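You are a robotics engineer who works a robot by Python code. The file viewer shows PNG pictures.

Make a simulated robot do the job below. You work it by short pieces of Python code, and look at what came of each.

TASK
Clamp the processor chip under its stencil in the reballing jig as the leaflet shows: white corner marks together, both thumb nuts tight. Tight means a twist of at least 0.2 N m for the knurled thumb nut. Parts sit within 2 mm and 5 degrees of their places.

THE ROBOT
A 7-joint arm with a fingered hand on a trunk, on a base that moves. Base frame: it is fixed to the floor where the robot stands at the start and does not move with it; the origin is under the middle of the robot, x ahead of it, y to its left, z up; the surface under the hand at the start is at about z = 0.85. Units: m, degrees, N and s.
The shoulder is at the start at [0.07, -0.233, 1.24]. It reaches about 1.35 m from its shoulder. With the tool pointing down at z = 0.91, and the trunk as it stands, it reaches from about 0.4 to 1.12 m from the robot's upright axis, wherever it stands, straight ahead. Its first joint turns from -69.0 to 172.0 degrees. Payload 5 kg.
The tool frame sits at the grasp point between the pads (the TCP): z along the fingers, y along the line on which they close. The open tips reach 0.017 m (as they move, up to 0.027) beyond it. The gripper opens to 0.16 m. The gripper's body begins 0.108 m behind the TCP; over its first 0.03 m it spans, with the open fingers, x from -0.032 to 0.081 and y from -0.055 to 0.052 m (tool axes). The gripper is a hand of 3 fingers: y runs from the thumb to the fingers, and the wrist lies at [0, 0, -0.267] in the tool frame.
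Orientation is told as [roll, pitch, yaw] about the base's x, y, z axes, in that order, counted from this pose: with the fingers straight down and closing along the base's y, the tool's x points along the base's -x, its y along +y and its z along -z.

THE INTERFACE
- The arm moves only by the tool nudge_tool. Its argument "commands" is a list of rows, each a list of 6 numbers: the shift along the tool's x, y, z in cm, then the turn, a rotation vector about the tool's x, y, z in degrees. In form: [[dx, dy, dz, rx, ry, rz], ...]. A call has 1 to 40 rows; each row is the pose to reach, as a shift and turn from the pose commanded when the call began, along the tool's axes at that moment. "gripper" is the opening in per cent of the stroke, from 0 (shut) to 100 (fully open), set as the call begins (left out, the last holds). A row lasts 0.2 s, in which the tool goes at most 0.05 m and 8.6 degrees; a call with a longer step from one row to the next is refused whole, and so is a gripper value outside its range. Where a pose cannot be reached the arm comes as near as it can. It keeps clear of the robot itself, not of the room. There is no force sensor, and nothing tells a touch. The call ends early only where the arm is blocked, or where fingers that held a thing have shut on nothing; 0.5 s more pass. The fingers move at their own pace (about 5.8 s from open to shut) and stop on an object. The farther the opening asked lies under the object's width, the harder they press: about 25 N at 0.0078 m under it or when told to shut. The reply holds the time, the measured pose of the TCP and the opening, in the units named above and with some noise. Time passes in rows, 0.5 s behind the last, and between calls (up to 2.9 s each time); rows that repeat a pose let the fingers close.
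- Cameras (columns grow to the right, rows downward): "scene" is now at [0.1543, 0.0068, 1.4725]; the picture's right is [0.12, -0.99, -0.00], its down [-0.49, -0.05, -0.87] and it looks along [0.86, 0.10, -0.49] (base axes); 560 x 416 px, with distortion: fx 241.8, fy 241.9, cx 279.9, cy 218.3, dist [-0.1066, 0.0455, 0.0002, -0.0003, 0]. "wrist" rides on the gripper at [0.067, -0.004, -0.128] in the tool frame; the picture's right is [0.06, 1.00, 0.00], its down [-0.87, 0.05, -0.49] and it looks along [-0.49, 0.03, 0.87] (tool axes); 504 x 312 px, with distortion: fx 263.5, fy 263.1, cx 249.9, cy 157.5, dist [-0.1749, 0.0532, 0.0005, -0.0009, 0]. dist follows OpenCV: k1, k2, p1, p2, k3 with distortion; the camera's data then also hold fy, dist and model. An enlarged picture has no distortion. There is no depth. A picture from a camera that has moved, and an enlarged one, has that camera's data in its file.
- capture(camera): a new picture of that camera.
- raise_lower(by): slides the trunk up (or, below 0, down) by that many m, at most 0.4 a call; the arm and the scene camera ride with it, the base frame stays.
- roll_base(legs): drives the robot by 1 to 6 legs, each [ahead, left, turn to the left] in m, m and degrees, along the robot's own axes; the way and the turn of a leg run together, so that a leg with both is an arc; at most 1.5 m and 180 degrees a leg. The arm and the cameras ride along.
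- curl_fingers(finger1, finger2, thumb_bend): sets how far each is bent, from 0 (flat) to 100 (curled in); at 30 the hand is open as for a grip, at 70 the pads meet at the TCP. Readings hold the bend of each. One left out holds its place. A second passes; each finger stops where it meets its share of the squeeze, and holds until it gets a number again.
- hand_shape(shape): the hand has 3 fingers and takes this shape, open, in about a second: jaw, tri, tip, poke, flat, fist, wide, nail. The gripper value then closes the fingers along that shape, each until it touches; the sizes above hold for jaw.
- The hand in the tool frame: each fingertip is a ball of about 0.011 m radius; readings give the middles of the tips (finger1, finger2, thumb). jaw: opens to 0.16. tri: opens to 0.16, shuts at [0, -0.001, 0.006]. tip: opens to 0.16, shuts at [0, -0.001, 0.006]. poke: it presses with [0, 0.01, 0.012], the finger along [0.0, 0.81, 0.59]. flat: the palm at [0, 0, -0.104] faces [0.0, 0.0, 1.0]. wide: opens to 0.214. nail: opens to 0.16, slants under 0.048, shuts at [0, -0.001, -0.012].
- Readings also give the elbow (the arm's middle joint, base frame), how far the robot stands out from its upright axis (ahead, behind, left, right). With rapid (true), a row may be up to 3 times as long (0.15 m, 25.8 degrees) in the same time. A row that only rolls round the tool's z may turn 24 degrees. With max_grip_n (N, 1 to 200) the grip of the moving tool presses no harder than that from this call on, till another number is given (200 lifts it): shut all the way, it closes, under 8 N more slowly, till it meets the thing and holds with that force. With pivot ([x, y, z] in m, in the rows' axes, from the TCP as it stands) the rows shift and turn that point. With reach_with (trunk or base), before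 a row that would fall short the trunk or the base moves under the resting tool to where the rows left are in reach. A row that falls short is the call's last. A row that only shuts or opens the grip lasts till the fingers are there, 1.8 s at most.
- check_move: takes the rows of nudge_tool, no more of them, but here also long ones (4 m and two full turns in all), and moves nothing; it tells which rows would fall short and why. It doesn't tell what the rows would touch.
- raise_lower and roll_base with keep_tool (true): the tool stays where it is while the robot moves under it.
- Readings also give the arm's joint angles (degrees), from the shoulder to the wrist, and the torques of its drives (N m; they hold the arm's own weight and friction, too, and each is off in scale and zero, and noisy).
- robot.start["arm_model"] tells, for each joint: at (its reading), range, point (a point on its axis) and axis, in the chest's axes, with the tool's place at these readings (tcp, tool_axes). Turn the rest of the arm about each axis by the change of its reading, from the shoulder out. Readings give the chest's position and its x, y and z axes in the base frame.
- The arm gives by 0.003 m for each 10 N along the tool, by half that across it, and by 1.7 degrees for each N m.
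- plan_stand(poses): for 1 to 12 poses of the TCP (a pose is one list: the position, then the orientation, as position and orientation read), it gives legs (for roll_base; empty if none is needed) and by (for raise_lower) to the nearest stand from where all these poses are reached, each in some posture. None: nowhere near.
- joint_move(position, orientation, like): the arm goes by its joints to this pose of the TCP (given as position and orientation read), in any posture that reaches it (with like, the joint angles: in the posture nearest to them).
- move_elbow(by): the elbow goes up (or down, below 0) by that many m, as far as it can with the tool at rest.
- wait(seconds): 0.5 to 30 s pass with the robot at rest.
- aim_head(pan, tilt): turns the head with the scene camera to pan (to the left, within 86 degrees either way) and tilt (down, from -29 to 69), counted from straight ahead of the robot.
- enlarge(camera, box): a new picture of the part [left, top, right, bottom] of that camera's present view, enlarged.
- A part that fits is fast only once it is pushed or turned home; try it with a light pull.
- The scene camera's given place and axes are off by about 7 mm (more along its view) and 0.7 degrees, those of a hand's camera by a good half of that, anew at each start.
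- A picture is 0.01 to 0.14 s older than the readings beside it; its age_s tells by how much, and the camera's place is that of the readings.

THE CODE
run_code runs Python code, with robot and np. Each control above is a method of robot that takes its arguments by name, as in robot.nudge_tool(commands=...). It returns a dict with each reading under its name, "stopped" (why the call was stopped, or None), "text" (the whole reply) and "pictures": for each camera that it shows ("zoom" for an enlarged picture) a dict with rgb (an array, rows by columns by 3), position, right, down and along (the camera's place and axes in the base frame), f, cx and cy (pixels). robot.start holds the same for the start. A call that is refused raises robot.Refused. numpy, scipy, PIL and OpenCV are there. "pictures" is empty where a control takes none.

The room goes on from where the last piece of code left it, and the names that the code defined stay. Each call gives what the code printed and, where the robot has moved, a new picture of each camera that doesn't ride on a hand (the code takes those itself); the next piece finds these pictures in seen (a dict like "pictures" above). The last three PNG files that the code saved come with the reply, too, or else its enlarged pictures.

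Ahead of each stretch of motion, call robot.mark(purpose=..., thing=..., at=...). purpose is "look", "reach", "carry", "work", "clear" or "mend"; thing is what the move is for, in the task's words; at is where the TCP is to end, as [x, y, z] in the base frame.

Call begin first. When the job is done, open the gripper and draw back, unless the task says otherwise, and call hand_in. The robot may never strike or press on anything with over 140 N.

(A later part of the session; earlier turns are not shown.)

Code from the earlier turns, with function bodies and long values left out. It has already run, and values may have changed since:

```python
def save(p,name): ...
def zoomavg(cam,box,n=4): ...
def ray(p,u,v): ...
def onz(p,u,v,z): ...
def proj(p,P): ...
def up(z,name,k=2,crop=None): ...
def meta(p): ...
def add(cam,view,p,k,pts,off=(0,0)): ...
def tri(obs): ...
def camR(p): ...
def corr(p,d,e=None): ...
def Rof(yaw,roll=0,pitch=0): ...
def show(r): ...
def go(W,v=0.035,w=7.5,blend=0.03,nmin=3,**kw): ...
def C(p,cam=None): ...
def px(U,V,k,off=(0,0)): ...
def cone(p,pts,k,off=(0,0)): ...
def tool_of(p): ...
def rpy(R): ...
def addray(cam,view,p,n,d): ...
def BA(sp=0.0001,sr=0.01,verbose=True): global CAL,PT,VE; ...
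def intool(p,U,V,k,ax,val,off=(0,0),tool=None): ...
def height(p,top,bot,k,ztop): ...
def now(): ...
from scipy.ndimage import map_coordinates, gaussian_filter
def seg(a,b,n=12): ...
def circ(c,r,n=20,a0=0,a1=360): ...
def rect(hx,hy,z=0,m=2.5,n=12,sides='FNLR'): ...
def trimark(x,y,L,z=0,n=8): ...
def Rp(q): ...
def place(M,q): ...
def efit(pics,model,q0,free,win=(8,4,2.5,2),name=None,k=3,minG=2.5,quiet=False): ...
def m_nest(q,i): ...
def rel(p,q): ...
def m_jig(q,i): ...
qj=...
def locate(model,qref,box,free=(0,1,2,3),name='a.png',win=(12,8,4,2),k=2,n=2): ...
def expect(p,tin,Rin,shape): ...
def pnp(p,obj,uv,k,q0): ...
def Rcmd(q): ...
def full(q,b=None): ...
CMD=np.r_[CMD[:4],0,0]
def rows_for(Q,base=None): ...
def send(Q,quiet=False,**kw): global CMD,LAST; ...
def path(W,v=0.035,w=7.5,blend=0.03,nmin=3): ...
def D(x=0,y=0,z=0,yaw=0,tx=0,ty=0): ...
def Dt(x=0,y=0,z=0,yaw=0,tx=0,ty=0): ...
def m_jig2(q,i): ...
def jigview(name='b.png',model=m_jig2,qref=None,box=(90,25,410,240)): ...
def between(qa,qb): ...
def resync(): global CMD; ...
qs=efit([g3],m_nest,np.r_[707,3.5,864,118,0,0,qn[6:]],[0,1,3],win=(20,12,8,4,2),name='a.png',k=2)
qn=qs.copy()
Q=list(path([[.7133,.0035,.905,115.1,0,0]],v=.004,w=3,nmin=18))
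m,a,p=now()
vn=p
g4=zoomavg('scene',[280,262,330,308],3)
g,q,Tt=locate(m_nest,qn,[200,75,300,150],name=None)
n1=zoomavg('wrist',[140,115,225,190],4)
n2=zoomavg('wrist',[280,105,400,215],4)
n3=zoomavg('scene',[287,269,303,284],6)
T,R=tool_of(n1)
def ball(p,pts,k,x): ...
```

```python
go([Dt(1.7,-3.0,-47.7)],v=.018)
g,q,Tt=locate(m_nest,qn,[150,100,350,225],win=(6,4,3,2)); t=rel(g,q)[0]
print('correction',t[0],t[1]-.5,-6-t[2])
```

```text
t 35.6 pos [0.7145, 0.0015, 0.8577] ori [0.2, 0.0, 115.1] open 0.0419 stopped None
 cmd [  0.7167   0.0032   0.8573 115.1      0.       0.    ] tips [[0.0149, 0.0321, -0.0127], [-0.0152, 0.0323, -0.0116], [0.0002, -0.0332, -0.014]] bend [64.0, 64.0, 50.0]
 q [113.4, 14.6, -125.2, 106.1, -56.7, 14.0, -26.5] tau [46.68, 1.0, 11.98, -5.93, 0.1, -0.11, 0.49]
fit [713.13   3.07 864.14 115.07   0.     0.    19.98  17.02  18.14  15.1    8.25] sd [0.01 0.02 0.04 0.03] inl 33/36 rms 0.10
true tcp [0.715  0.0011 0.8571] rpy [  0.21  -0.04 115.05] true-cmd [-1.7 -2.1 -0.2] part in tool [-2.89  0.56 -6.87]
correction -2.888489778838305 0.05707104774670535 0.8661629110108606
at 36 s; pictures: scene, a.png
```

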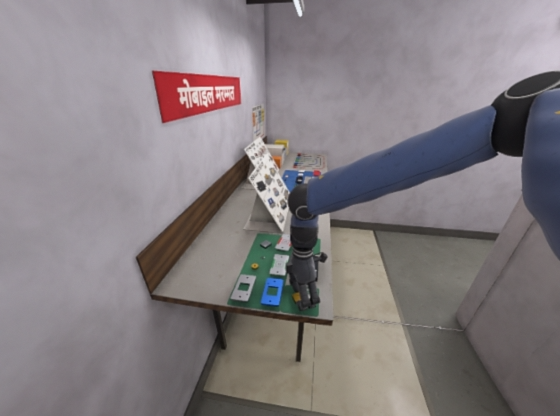

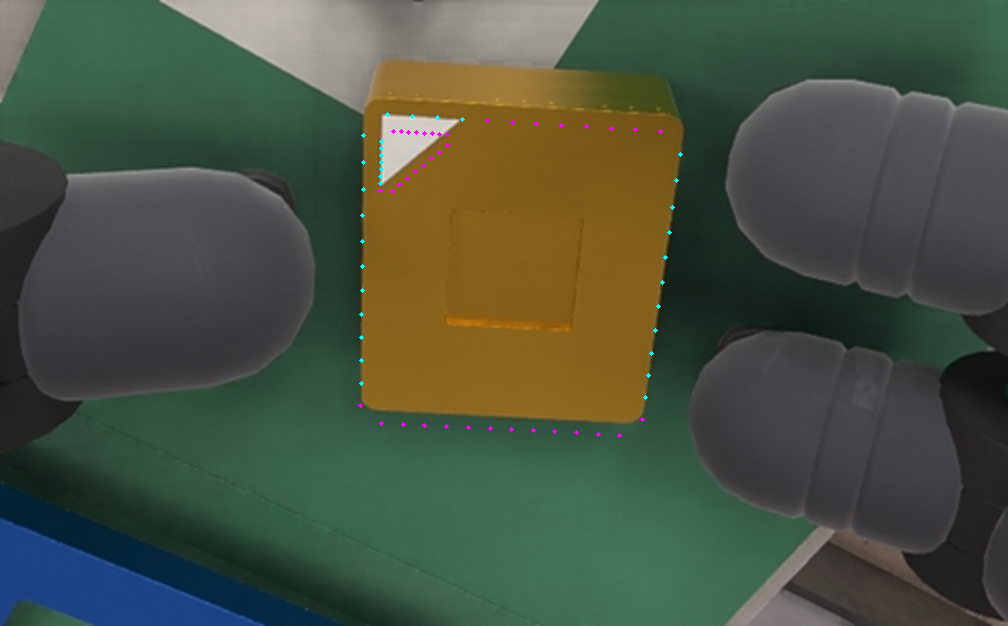

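```python
def coarse(p,model,q,rad=25,horizontal=False,i=0):
    c=p if p.get('done') else C(p); im=np.asarray(p['rgb'],float)
    gx=gaussian_filter(im,(1.2,1.2,0),order=(0,1,0)); gy=gaussian_filter(im,(1.2,1.2,0),order=(1,0,0))
    P,Dd=place(model(q,i),q); uv=proj(c,P); t=proj(c,P+Dd*1e-4)-uv; t/=np.linalg.norm(t,axis=1)[:,None]; nn=np.c_[-t[:,1],t[:,0]]
    H,W=im.shape[:2]; ok=(uv[:,0]>0)&(uv[:,0]<W)&(uv[:,1]>0)&(uv[:,1]<H); uv,nn,P=uv[ok],nn[ok],P[ok]
    s=np.arange(-rad,rad+1); U=(np.round(uv[:,0]).astype(int)[:,None,None]+s[None,None,:]).clip(0,W-1); V=(np.round(uv[:,1]).astype(int)[:,None,None]+s[None,:,None]).clip(0,H-1)
    G=np.linalg.norm(gx[V,U]*nn[:,0,None,None,None]+gy[V,U]*nn[:,1,None,None,None],axis=-1)
    S=np.sqrt(np.minimum(G,20)).sum(0); j,k=np.unravel_index(S.argmax(),S.shape)
    Pc=P.mean(0); u0=proj(c,Pc)[0]; o,d=ray(c,u0[0]+s[k],u0[1]+s[j])
    Pn=o+d*((Pc[2]-o[2])/d[2] if horizontal else np.linalg.norm(Pc-o))
    q=np.array(q,float); q[:3]+=(Pn-Pc)*1000; return q
def fit(p,model,q,free=(0,1,2,3),rad=25,**kw):
    kw.setdefault('win',(4,3,2,2)); return efit([p],model,coarse(p,model,q,rad,2 not in free),free,**kw)
def locate(model,qref,box,free=(0,1,2,3),name='a.png',k=2,n=2,**kw):
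    g=zoomavg('wrist',box,n); q=fit(g,model,qref,free,name=name,k=k,**kw)
    T,R=tool_of(g); Tt=T+(np.array(qref[:3])-q[:3])/1000; a=rpy(R)
    print('true tcp',Tt.round(4),'rpy',a.round(2),'true-cmd',((Tt-CMD[:3])*1000).round(1),'part in tool',rel(g,q)[0].round(2))
    return g,q,Tt
g,q,Tt=locate(m_nest,qn,[150,100,350,225]); t=rel(g,q)[0]
if abs(t[0])<1.5 and abs(t[2]+6)<1.2:
    send([Dt(t[0],0,-6.2-t[2])]*5,gripper=0,max_grip_n=20)
    g,q,Tt=locate(m_nest,qn,[150,100,350,225],k=3); tin,Rin=rel(g,q)
```

```text
fit [713.87   1.47 864.05 115.08   0.     0.    19.98  17.02  18.14  15.1    8.25] sd [0.01 0.02 0.04 0.03] inl 68/72 rms 0.14
true tcp [0.7142 0.0027 0.8572] rpy [  0.21  -0.04 115.05] true-cmd [-2.5 -0.5 -0.1] part in tool [-1.12  0.57 -6.78]
t 37.1 pos [0.7147, 0.0032, 0.8595] ori [0.1, 0.0, 115.2] open 0.0259 stopped None
 cmd [  0.7163   0.0042   0.8579 115.1      0.       0.    ] tips [[0.0157, 0.0237, -0.0119], [-0.0154, 0.022, -0.0122], [0.0002, -0.0264, -0.0126]] bend [70.0, 69.0, 53.0]
 q [113.4, 14.6, -125.1, 106.2, -56.7, 14.0, -26.4] tau [45.36, -0.31, 11.43, -6.35, 0.1, -0.33, 0.47]
fit [714.66   3.97 863.61 115.33   0.     0.    19.98  17.02  18.14  15.1    8.25] sd [0.01 0.03 0.06 0.05] inl 57/60 rms 0.19
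true tcp [0.7127 0.0035 0.8583] rpy [  0.17  -0.06 115.12] true-cmd [-3.6 -0.8  0.4] part in tool [ 0.21 -0.56 -5.73]
at 37 s; pictures: scene, a.png
```

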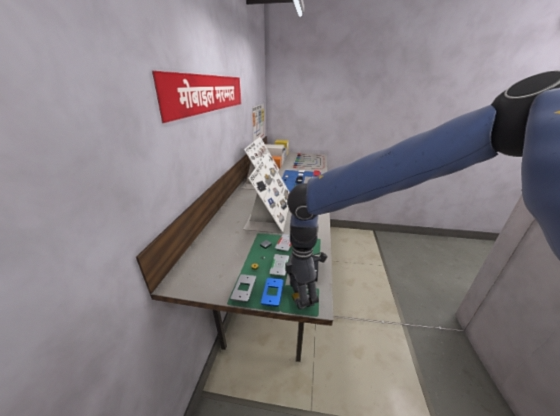

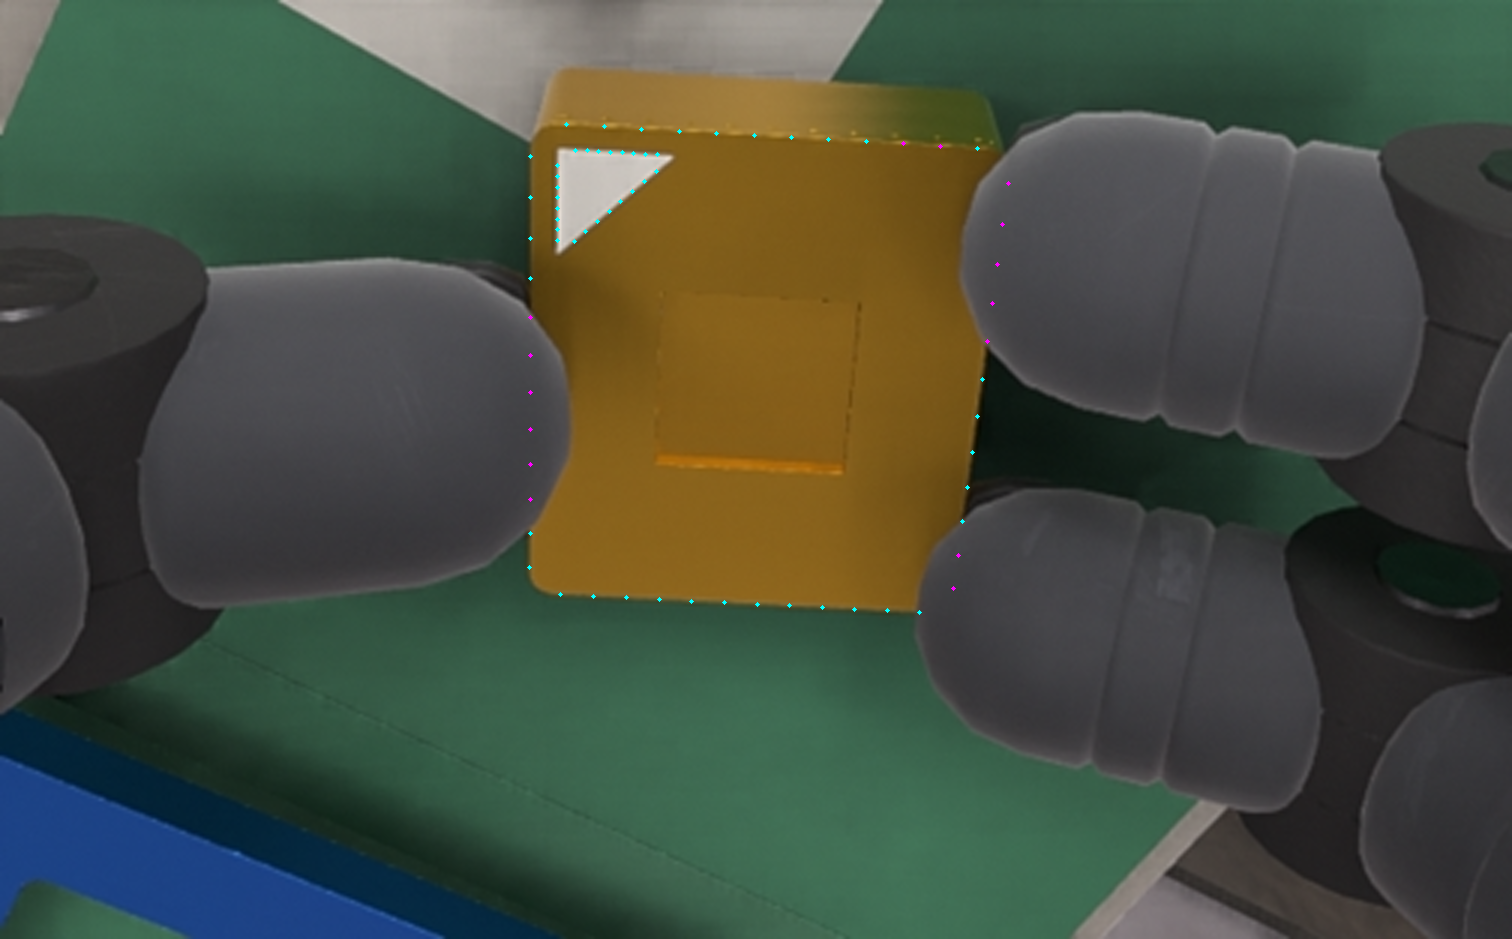

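```python
def held(model,shape,box,free=range(6),name='a.png',k=3,n=1,**kw):
    g=zoomavg('wrist',box,n); q=fit(g,model,expect(g,tin,Rin,shape),free,name=name,k=k,**kw); print('in tool',rel(g,q)[0].round(2)); return g,q
robot.mark(purpose='carry',thing='gold chip nest',at=[0.8654,-0.0296,0.871])
r=send([D(z=1),D(z=2.5),D(z=4.5),D(z=6)])
g,q=held(m_nest,qn[6:],[150,100,350,225])
r=robot.wait(seconds=1.0); show(r)
g,q=held(m_nest,qn[6:],[150,100,350,225],name='b.png')
```

```text
t 38.4 pos [0.7125, 0.0021, 0.864] ori [0.1, 0.0, 115.2] open 0.0238 stopped None
 cmd [  0.7163   0.0042   0.8639 115.1      0.       0.    ] tips [[0.0157, 0.0223, -0.0109], [-0.0157, 0.0219, -0.0122], [0.0, -0.026, -0.0121]] bend [70.0, 70.0, 54.0]
 q [113.8, 14.8, -124.9, 106.4, -56.9, 14.3, -26.4] tau [45.2, -0.17, 11.87, -7.0, 0.04, 0.06, 0.36]
fit [715.19   3.56 868.84 115.12   0.87  -0.81  19.98  17.02  18.14  15.1    8.25] sd [0.03 0.06 0.13 0.07 0.17 0.13] inl 57/61 rms 0.19
in tool [ 0.25 -0.96 -5.12]
t 39.4 pos [0.7125, 0.0021, 0.8638] ori [0.1, 0.0, 115.2] open 0.0233 stopped None
 cmd [  0.7163   0.0042   0.8639 115.1      0.       0.    ] tips [[0.0157, 0.0223, -0.0109], [-0.0157, 0.0219, -0.0122], [0.0, -0.026, -0.0121]] bend [70.0, 70.0, 54.0]
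 q [113.8, 14.8, -124.9, 106.4, -56.9, 14.3, -26.4] tau [45.75, 0.5, 11.97, -6.66, -0.04, -0.08, 0.44]
fit [715.24   3.57 868.67 115.21   1.18  -0.36  19.98  17.02  18.14  15.1    8.25] sd [0.03 0.06 0.14 0.09 0.19 0.14] inl 57/61 rms 0.18
in tool [ 0.26 -1.03 -5.05]
at 39 s; pictures: scene, a.png, b.png
```

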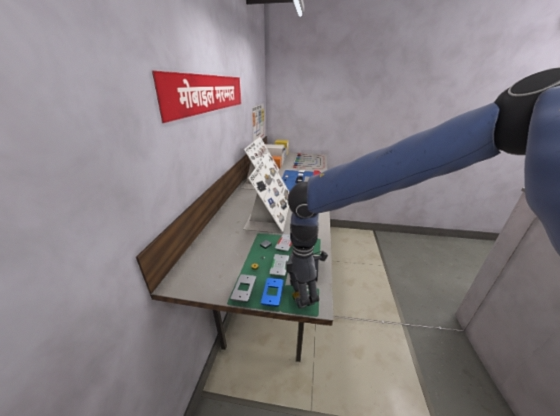

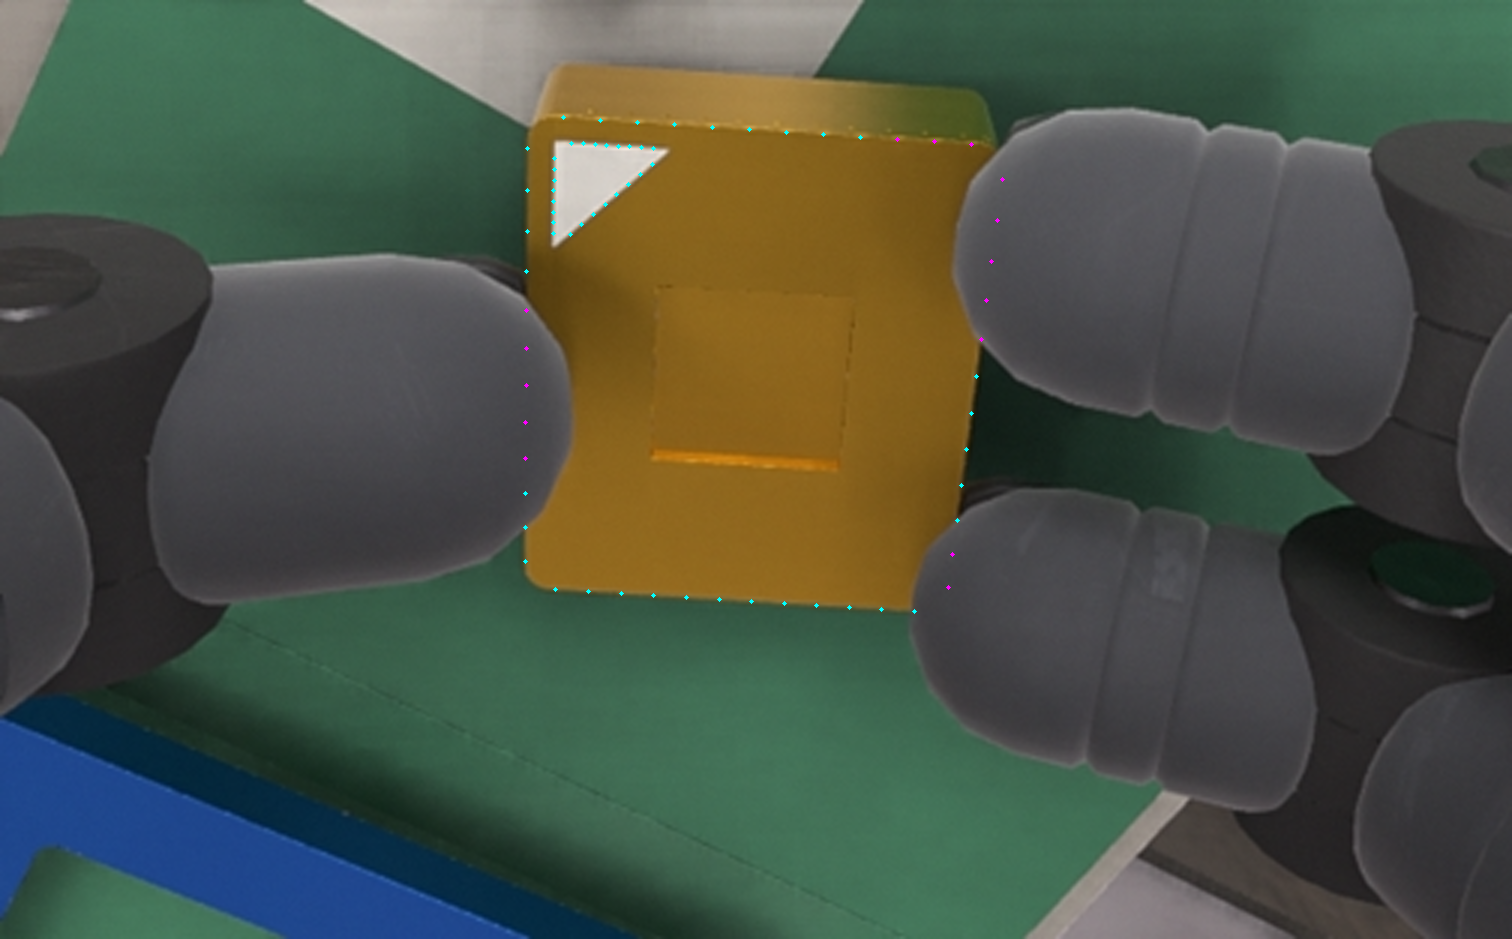

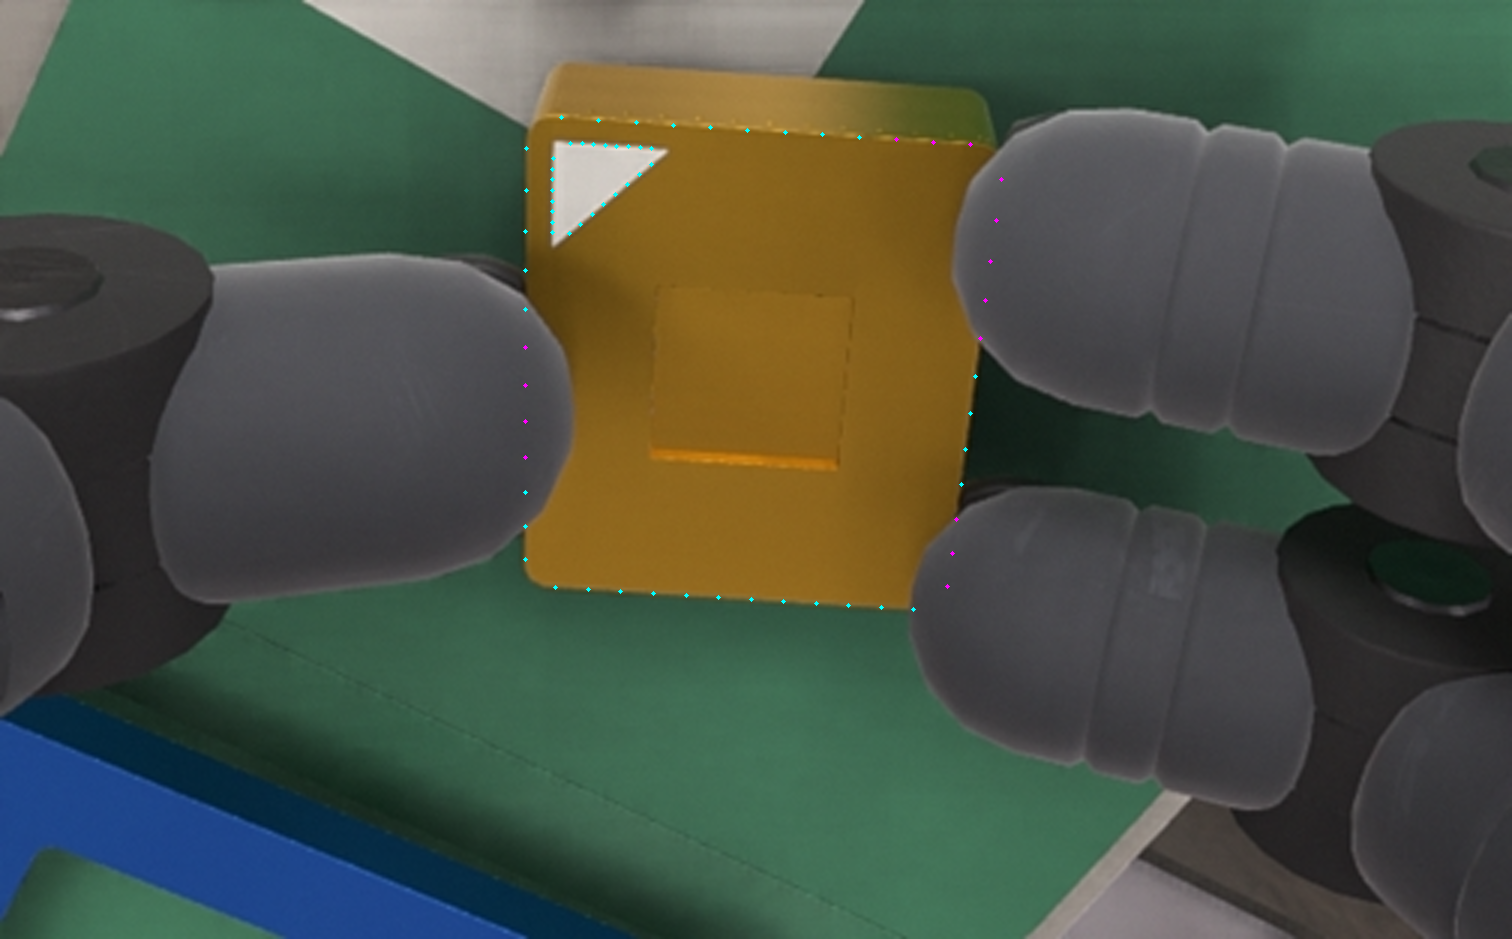

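```python
tin,Rin=rel(g,q)
r=go([[.718,.004,.877,113],[.742,-.002,.882,80]],v=.008,w=5,blend=.008)
g,q=held(m_nest,qn[6:],[150,100,350,225],k=2)
if not r['stopped'] and np.linalg.norm(rel(g,q)[0]-tin)<0.45:
    r=go([[.79,-.014,.913,40],[.8684,-.028,.913,-2.9],[.8684,-.028,.882,-2.9]],v=.012,w=6,blend=.018)
    g,q=held(m_nest,qn[6:],[180,105,320,205],k=2,n=3)
    gj=zoomavg('wrist',[90,25,410,240],3); qjj=fit(gj,m_jig2,qj,name='b.png'); print(between(q,qjj).round(2))
```

```text
t 41.8 pos [0.7406, -0.0028, 0.8817] ori [0.0, 0.1, 80.0] open 0.0232 stopped None
 cmd [ 0.742 -0.002  0.882 80.     0.     0.   ] tips [[0.0157, 0.0223, -0.0109], [-0.0157, 0.0219, -0.0122], [0.0, -0.026, -0.0121]] bend [70.0, 70.0, 54.0]
 q [112.3, 16.3, -121.1, 102.9, -61.8, 15.3, 4.5] tau [47.2, 0.71, 12.76, -6.06, -0.07, 0.02, 0.37]
fit [741.19  -3.1  885.86  80.3    0.99  -0.56  19.98  17.02  18.14  15.1    8.25] sd [0.02 0.07 0.14 0.09 0.22 0.14] inl 60/61 rms 0.18
in tool [ 0.24 -1.03 -4.96]
t 46.7 pos [0.8661, -0.029, 0.8824] ori [-0.2, -0.5, -2.9] open 0.0232 stopped None
 cmd [ 0.8684 -0.028   0.882  -2.9     0.      0.    ] tips [[0.0157, 0.0223, -0.0109], [-0.0157, 0.0219, -0.0122], [0.0, -0.026, -0.0121]] bend [70.0, 70.0, 54.0]
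 q [105.1, 15.9, -114.9, 82.9, -71.1, 16.1, 69.6] tau [52.84, 0.45, 13.54, -6.15, 0.16, -0.1, 0.48]
fit [865.96 -29.67 888.43  -2.88   0.67  -0.79  19.98  17.02  18.14  15.1    8.25] sd [0.16 0.03 0.33 0.13 0.32 0.29] inl 58/60 rms 0.32
in tool [ 0.5  -0.97 -5.44]
fit [865.9  -28.66 870.48  -3.     0.     0.    62.01  33.01  20.51  17.55  29.08  25.66   8.7 ] sd [0.02 0.02 0.04 0.03] inl 99/102 rms 0.18
[ 0.11 -1.   17.95  0.12  0.67 -0.79]
at 47 s; pictures: scene, a.png, b.png
```

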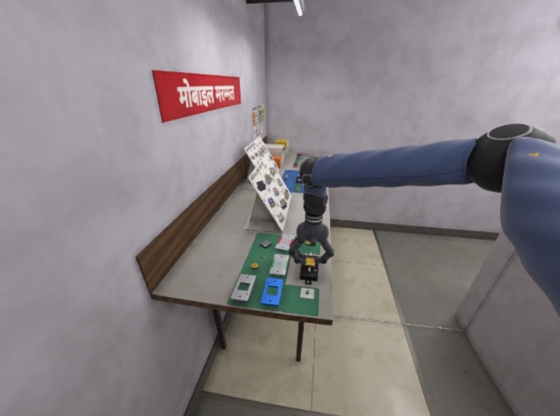

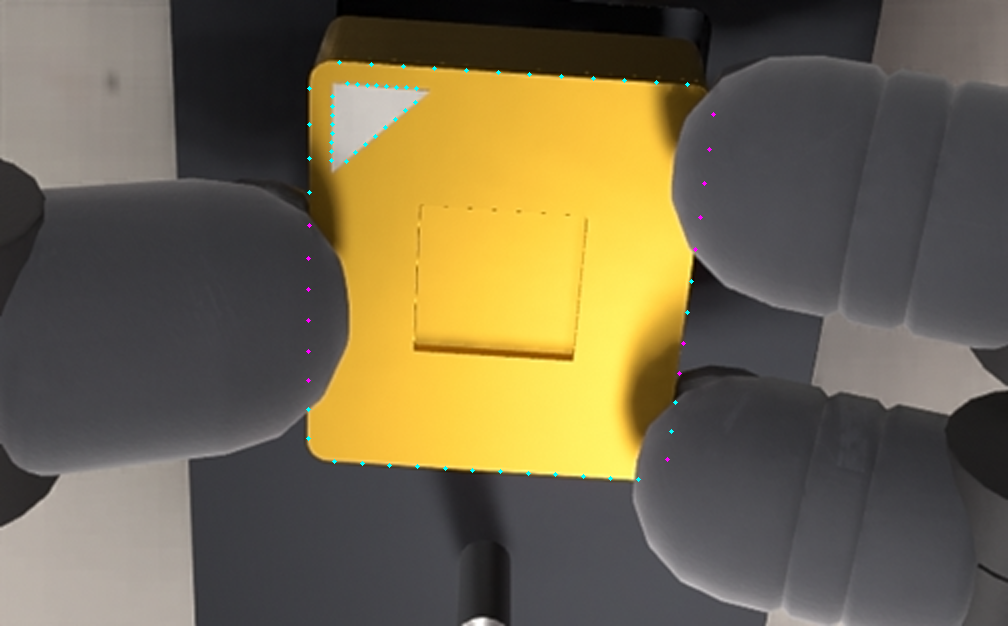

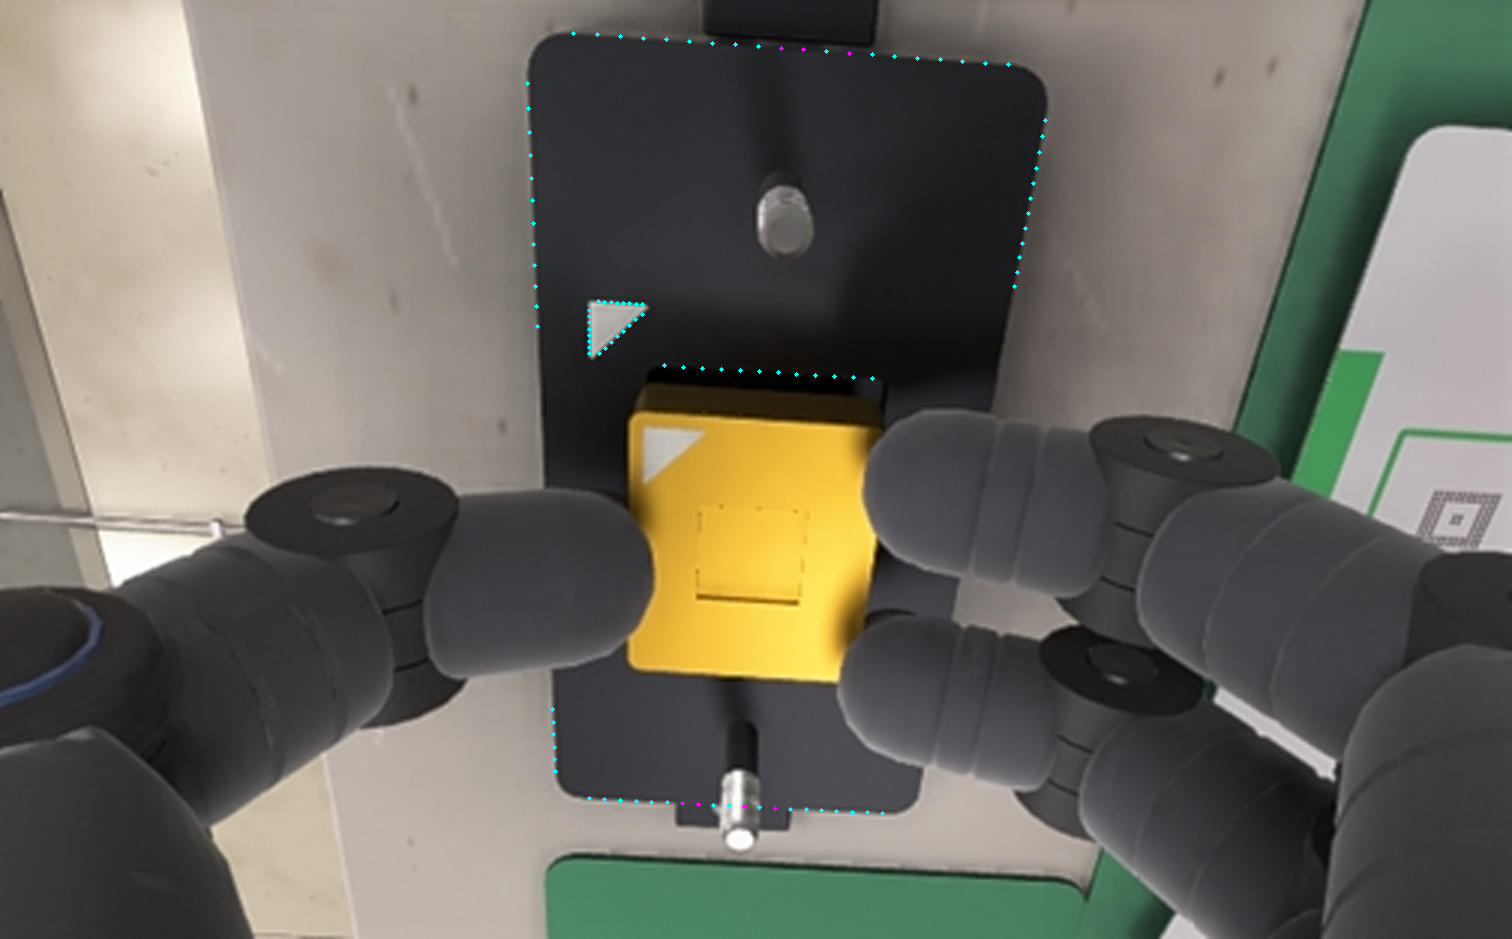

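```python
go([D(-.4,.85,-4.3)],v=.003,nmin=2)
def nestjig():
    g,q=held(m_nest,qn[6:],[180,105,320,205],k=2,n=3,name=None)
    gj=zoomavg('wrist',[90,25,410,240],3); qjj=fit(gj,m_jig2,qj,name='a.png'); b=between(q,qjj); print('nest in jig',b.round(2)); return b
b=nestjig()
s1=zoomavg('scene',[292,250,328,280],4); up(s1,'b.png',2.5)
```

```text
t 47.4 pos [0.8664, -0.0277, 0.8794] ori [-0.2, -0.5, -2.9] open 0.0232 stopped None
 cmd [ 0.868  -0.0272  0.8777 -2.9     0.      0.    ] tips [[0.0157, 0.0223, -0.0109], [-0.0157, 0.0219, -0.0122], [0.0, -0.026, -0.0121]] bend [70.0, 70.0, 54.0]
 q [104.8, 15.8, -114.9, 82.9, -71.0, 15.9, 69.7] tau [52.45, -0.05, 13.23, -6.4, 0.15, -0.16, 0.48]
fit [865.97 -29.1  884.05  -2.78   0.52  -0.77  19.98  17.02  18.14  15.1    8.25] sd [0.18 0.03 0.35 0.14 0.34 0.31] inl 60/60 rms 0.35
in tool [ 0.5  -0.97 -5.44]
fit [866.01 -29.58 869.58  -2.9    0.     0.    62.01  33.01  20.51  17.55  29.08  25.66   8.7 ] sd [0.02 0.02 0.04 0.03] inl 98/100 rms 0.19
nest in jig [-0.06  0.48 14.47  0.12  0.52 -0.77]
at 47 s; pictures: scene, a.png, b.png
```

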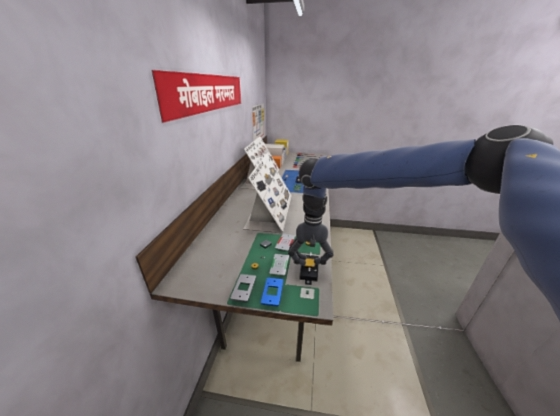

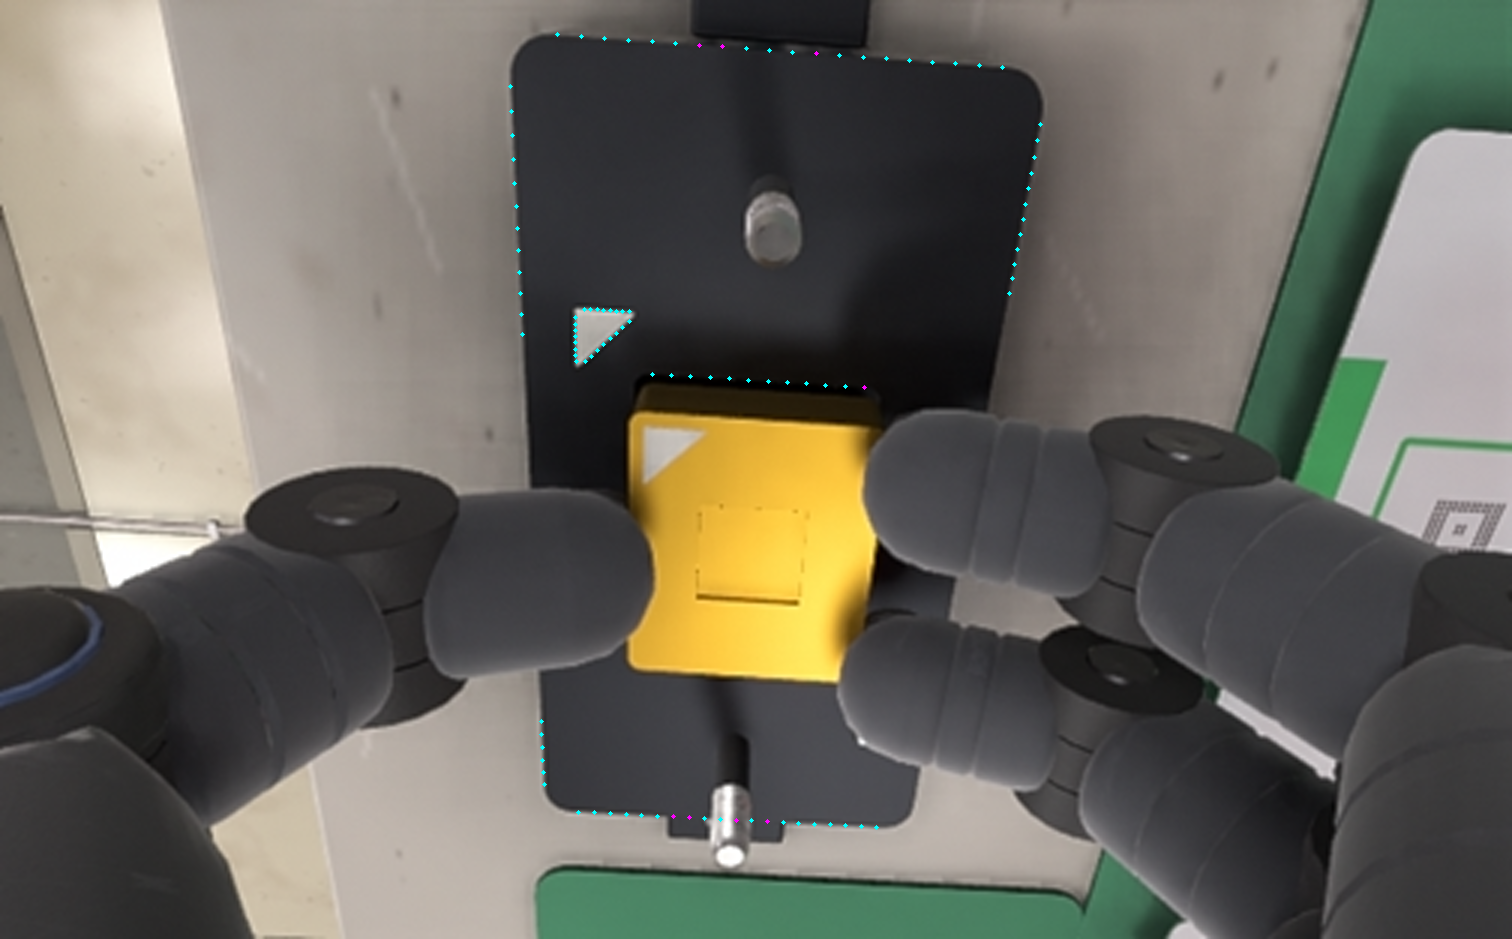

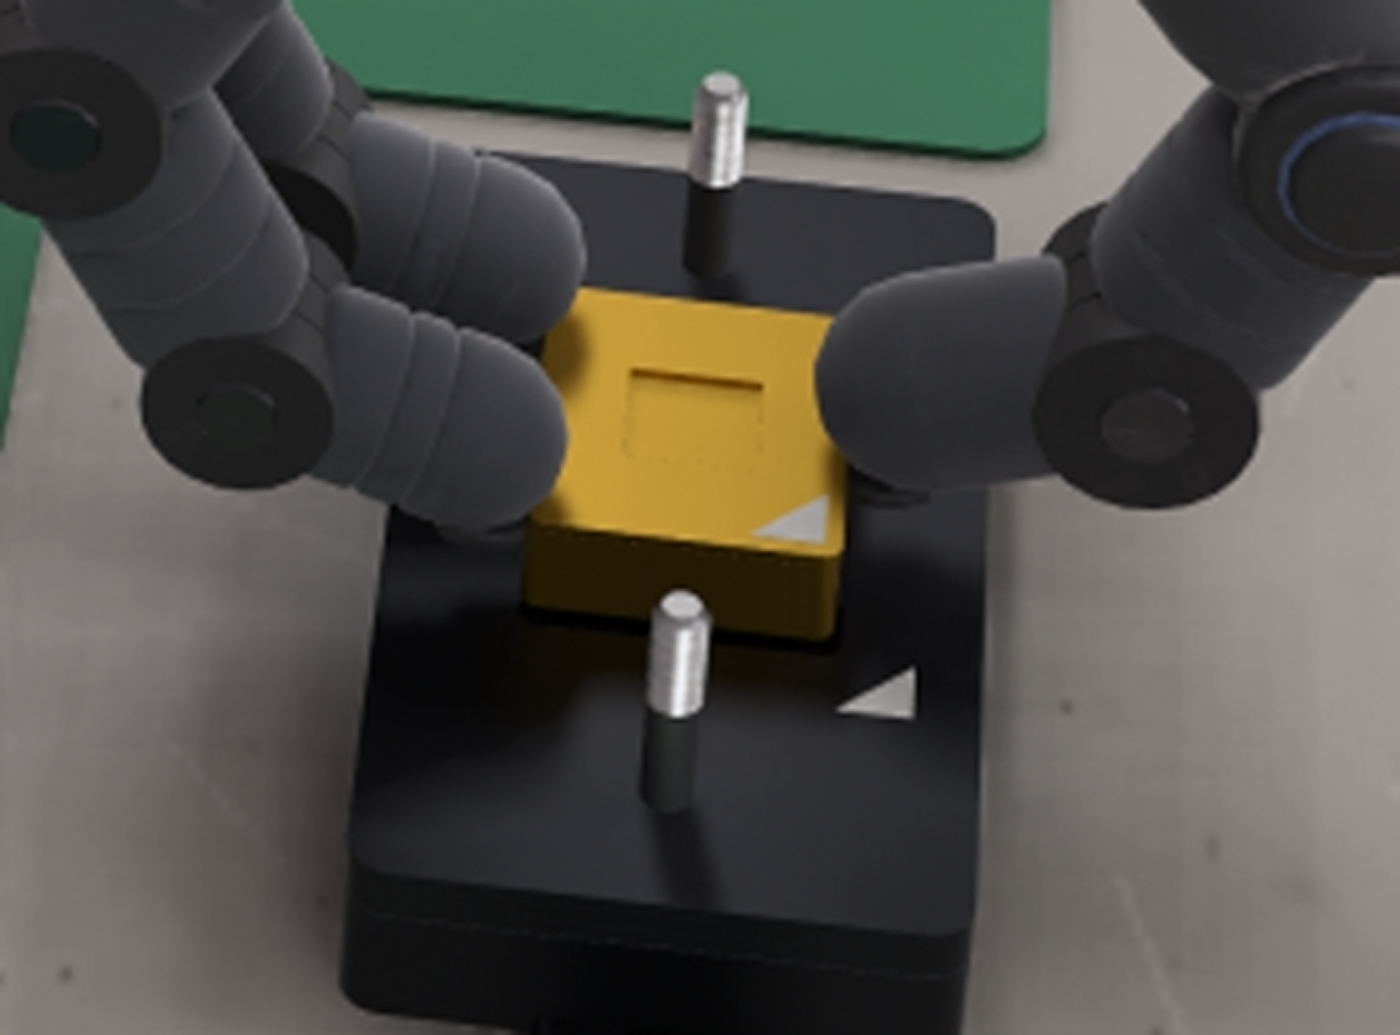

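```python
send([D(-.2,-.6,-.8),D(-.2,-.65,-2),D(-.2,-.65,-3.5),D(-.2,-.65,-5)])
b=nestjig()
if b[2]<11:
    go([D(0,0,-(b[2]-5.0))],v=.002,nmin=2); b=nestjig()
s1=zoomavg('scene',[292,250,328,280],4); up(s1,'b.png',2)
```

```text
t 48.5 pos [0.8664, -0.0281, 0.8747] ori [-0.1, 0.2, -2.8] open 0.0232 stopped None
 cmd [ 0.8678 -0.0278  0.8727 -2.9     0.      0.    ] tips [[0.0157, 0.0223, -0.0109], [-0.0157, 0.0219, -0.0122], [0.0, -0.026, -0.0121]] bend [70.0, 70.0, 54.0]
 q [104.4, 15.7, -115.0, 82.3, -71.0, 16.3, 69.2] tau [52.05, 1.45, 12.31, -6.51, -0.61, -0.37, 0.45]
fit [866.98 -30.28 878.77  -2.83   0.41  -0.49  19.98  17.02  18.14  15.1    8.25] sd [0.13 0.02 0.26 0.17 0.4  0.24] inl 59/61 rms 0.32
in tool [ 0.25 -0.92 -4.95]
fit [866.59 -29.74 869.91  -2.97   0.     0.    62.01  33.01  20.51  17.55  29.08  25.66   8.7 ] sd [0.01 0.02 0.04 0.02] inl 95/103 rms 0.17
nest in jig [ 0.42 -0.53  8.86  0.14  0.41 -0.49]
t 49.2 pos [0.8658, -0.0281, 0.8712] ori [-0.1, 0.2, -2.8] open 0.0232 stopped None
 cmd [ 0.8678 -0.0278  0.8688 -2.9     0.      0.    ] tips [[0.0157, 0.0223, -0.0109], [-0.0157, 0.0219, -0.0122], [0.0, -0.026, -0.0121]] bend [70.0, 70.0, 54.0]
 q [104.2, 15.5, -115.1, 82.0, -71.0, 16.2, 69.1] tau [51.02, 0.02, 12.27, -9.03, 0.4, -1.1, 0.32]
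fit [865.71 -29.14 876.23  -2.84   0.11  -0.28  19.98  17.02  18.14  15.1    8.25] sd [0.1  0.02 0.2  0.13 0.32 0.19] inl 59/61 rms 0.32
in tool [ 0.28 -0.93 -5.02]
fit [865.14 -28.69 870.08  -2.95   0.     0.    62.01  33.01  20.51  17.55  29.08  25.66   8.7 ] sd [0.02 0.02 0.04 0.02] inl 95/103 rms 0.19
nest in jig [ 0.59 -0.42  6.15  0.11  0.11 -0.28]
at 49 s; pictures: scene, a.png, b.png
```

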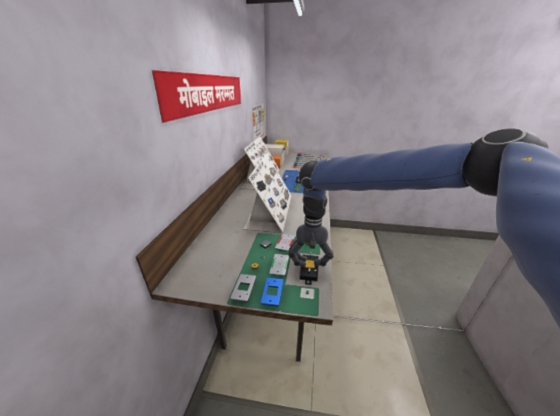

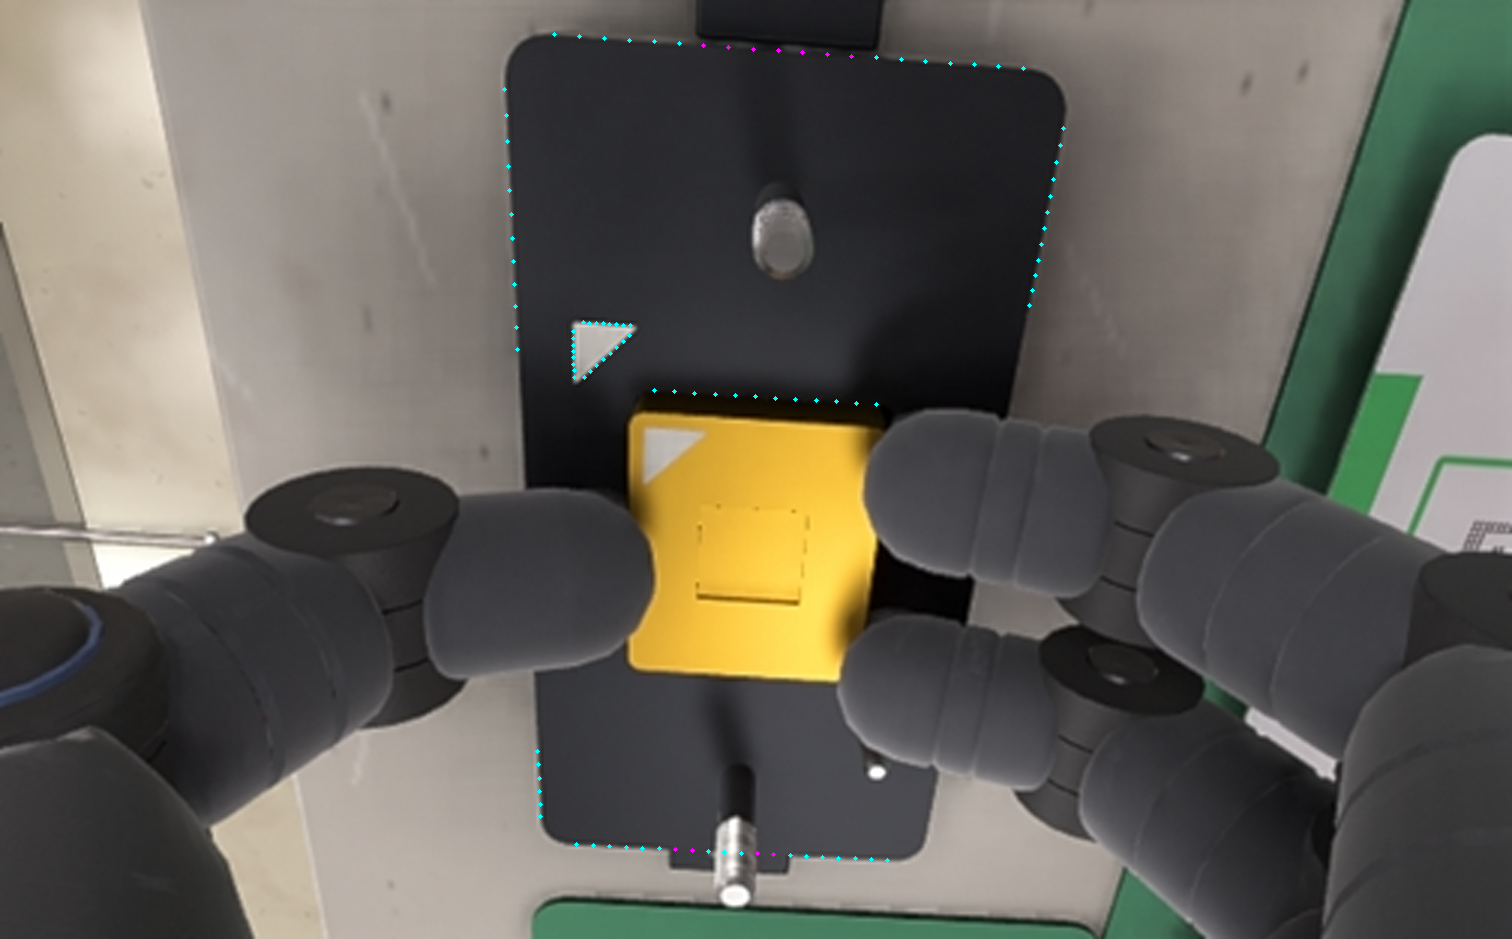

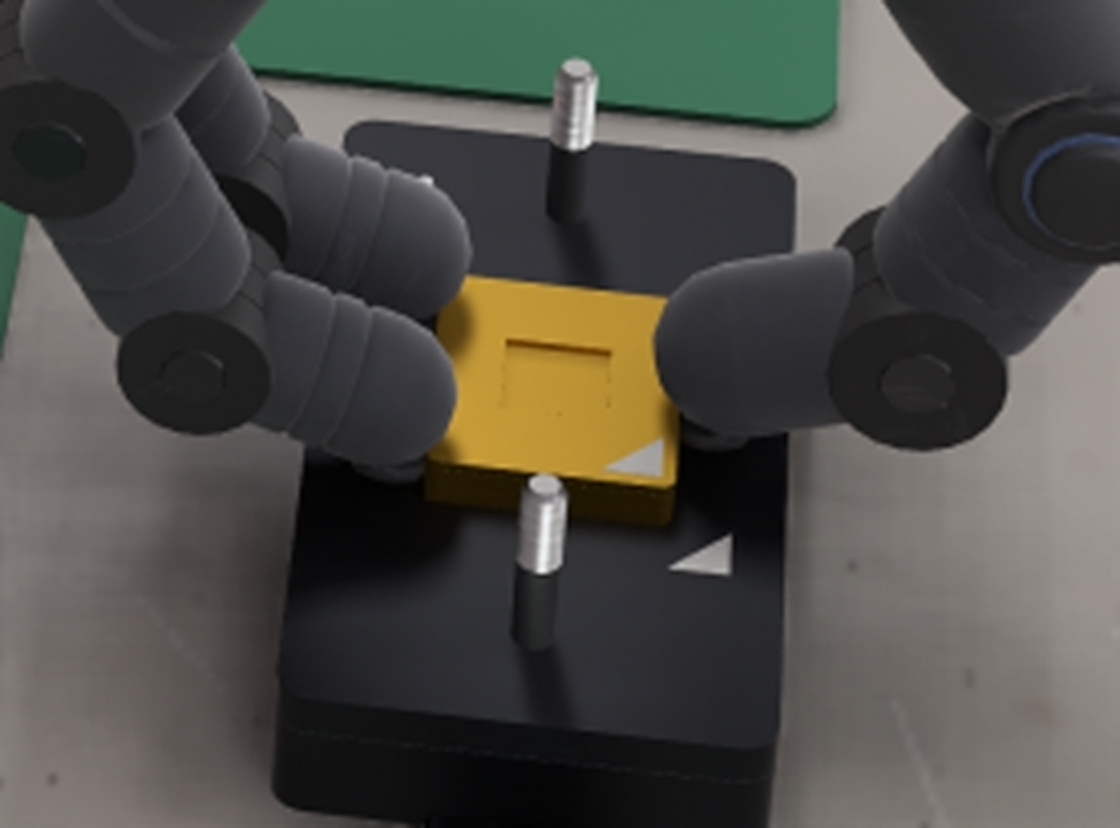

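```python
zc=zoomavg('scene',[258,248,272,259],6)
def m_chip(q,i): return np.vstack([rect(q[6],q[6],m=1,n=14)])
up(zc,'b.png',2)
qc=fit(zc,m_chip,[913,159,853.3,50,0,0,7],free=(0,1,3),rad=30,win=(10,6,4,3))
qc=efit([zc],m_chip,qc,(0,1,3,6),win=(4,3,3),name='a.png',k=2)
```

```text
fit [910.86 159.8  853.3   56.18   0.     0.     7.  ] sd [0.02 0.02 0.24] inl 50/56 rms 0.23
fit [910.88 159.79 853.3   56.16   0.     0.     7.05] sd [0.01 0.01 0.15 0.01] inl 48/55 rms 0.16
at 49 s; pictures: b.png, a.png
```

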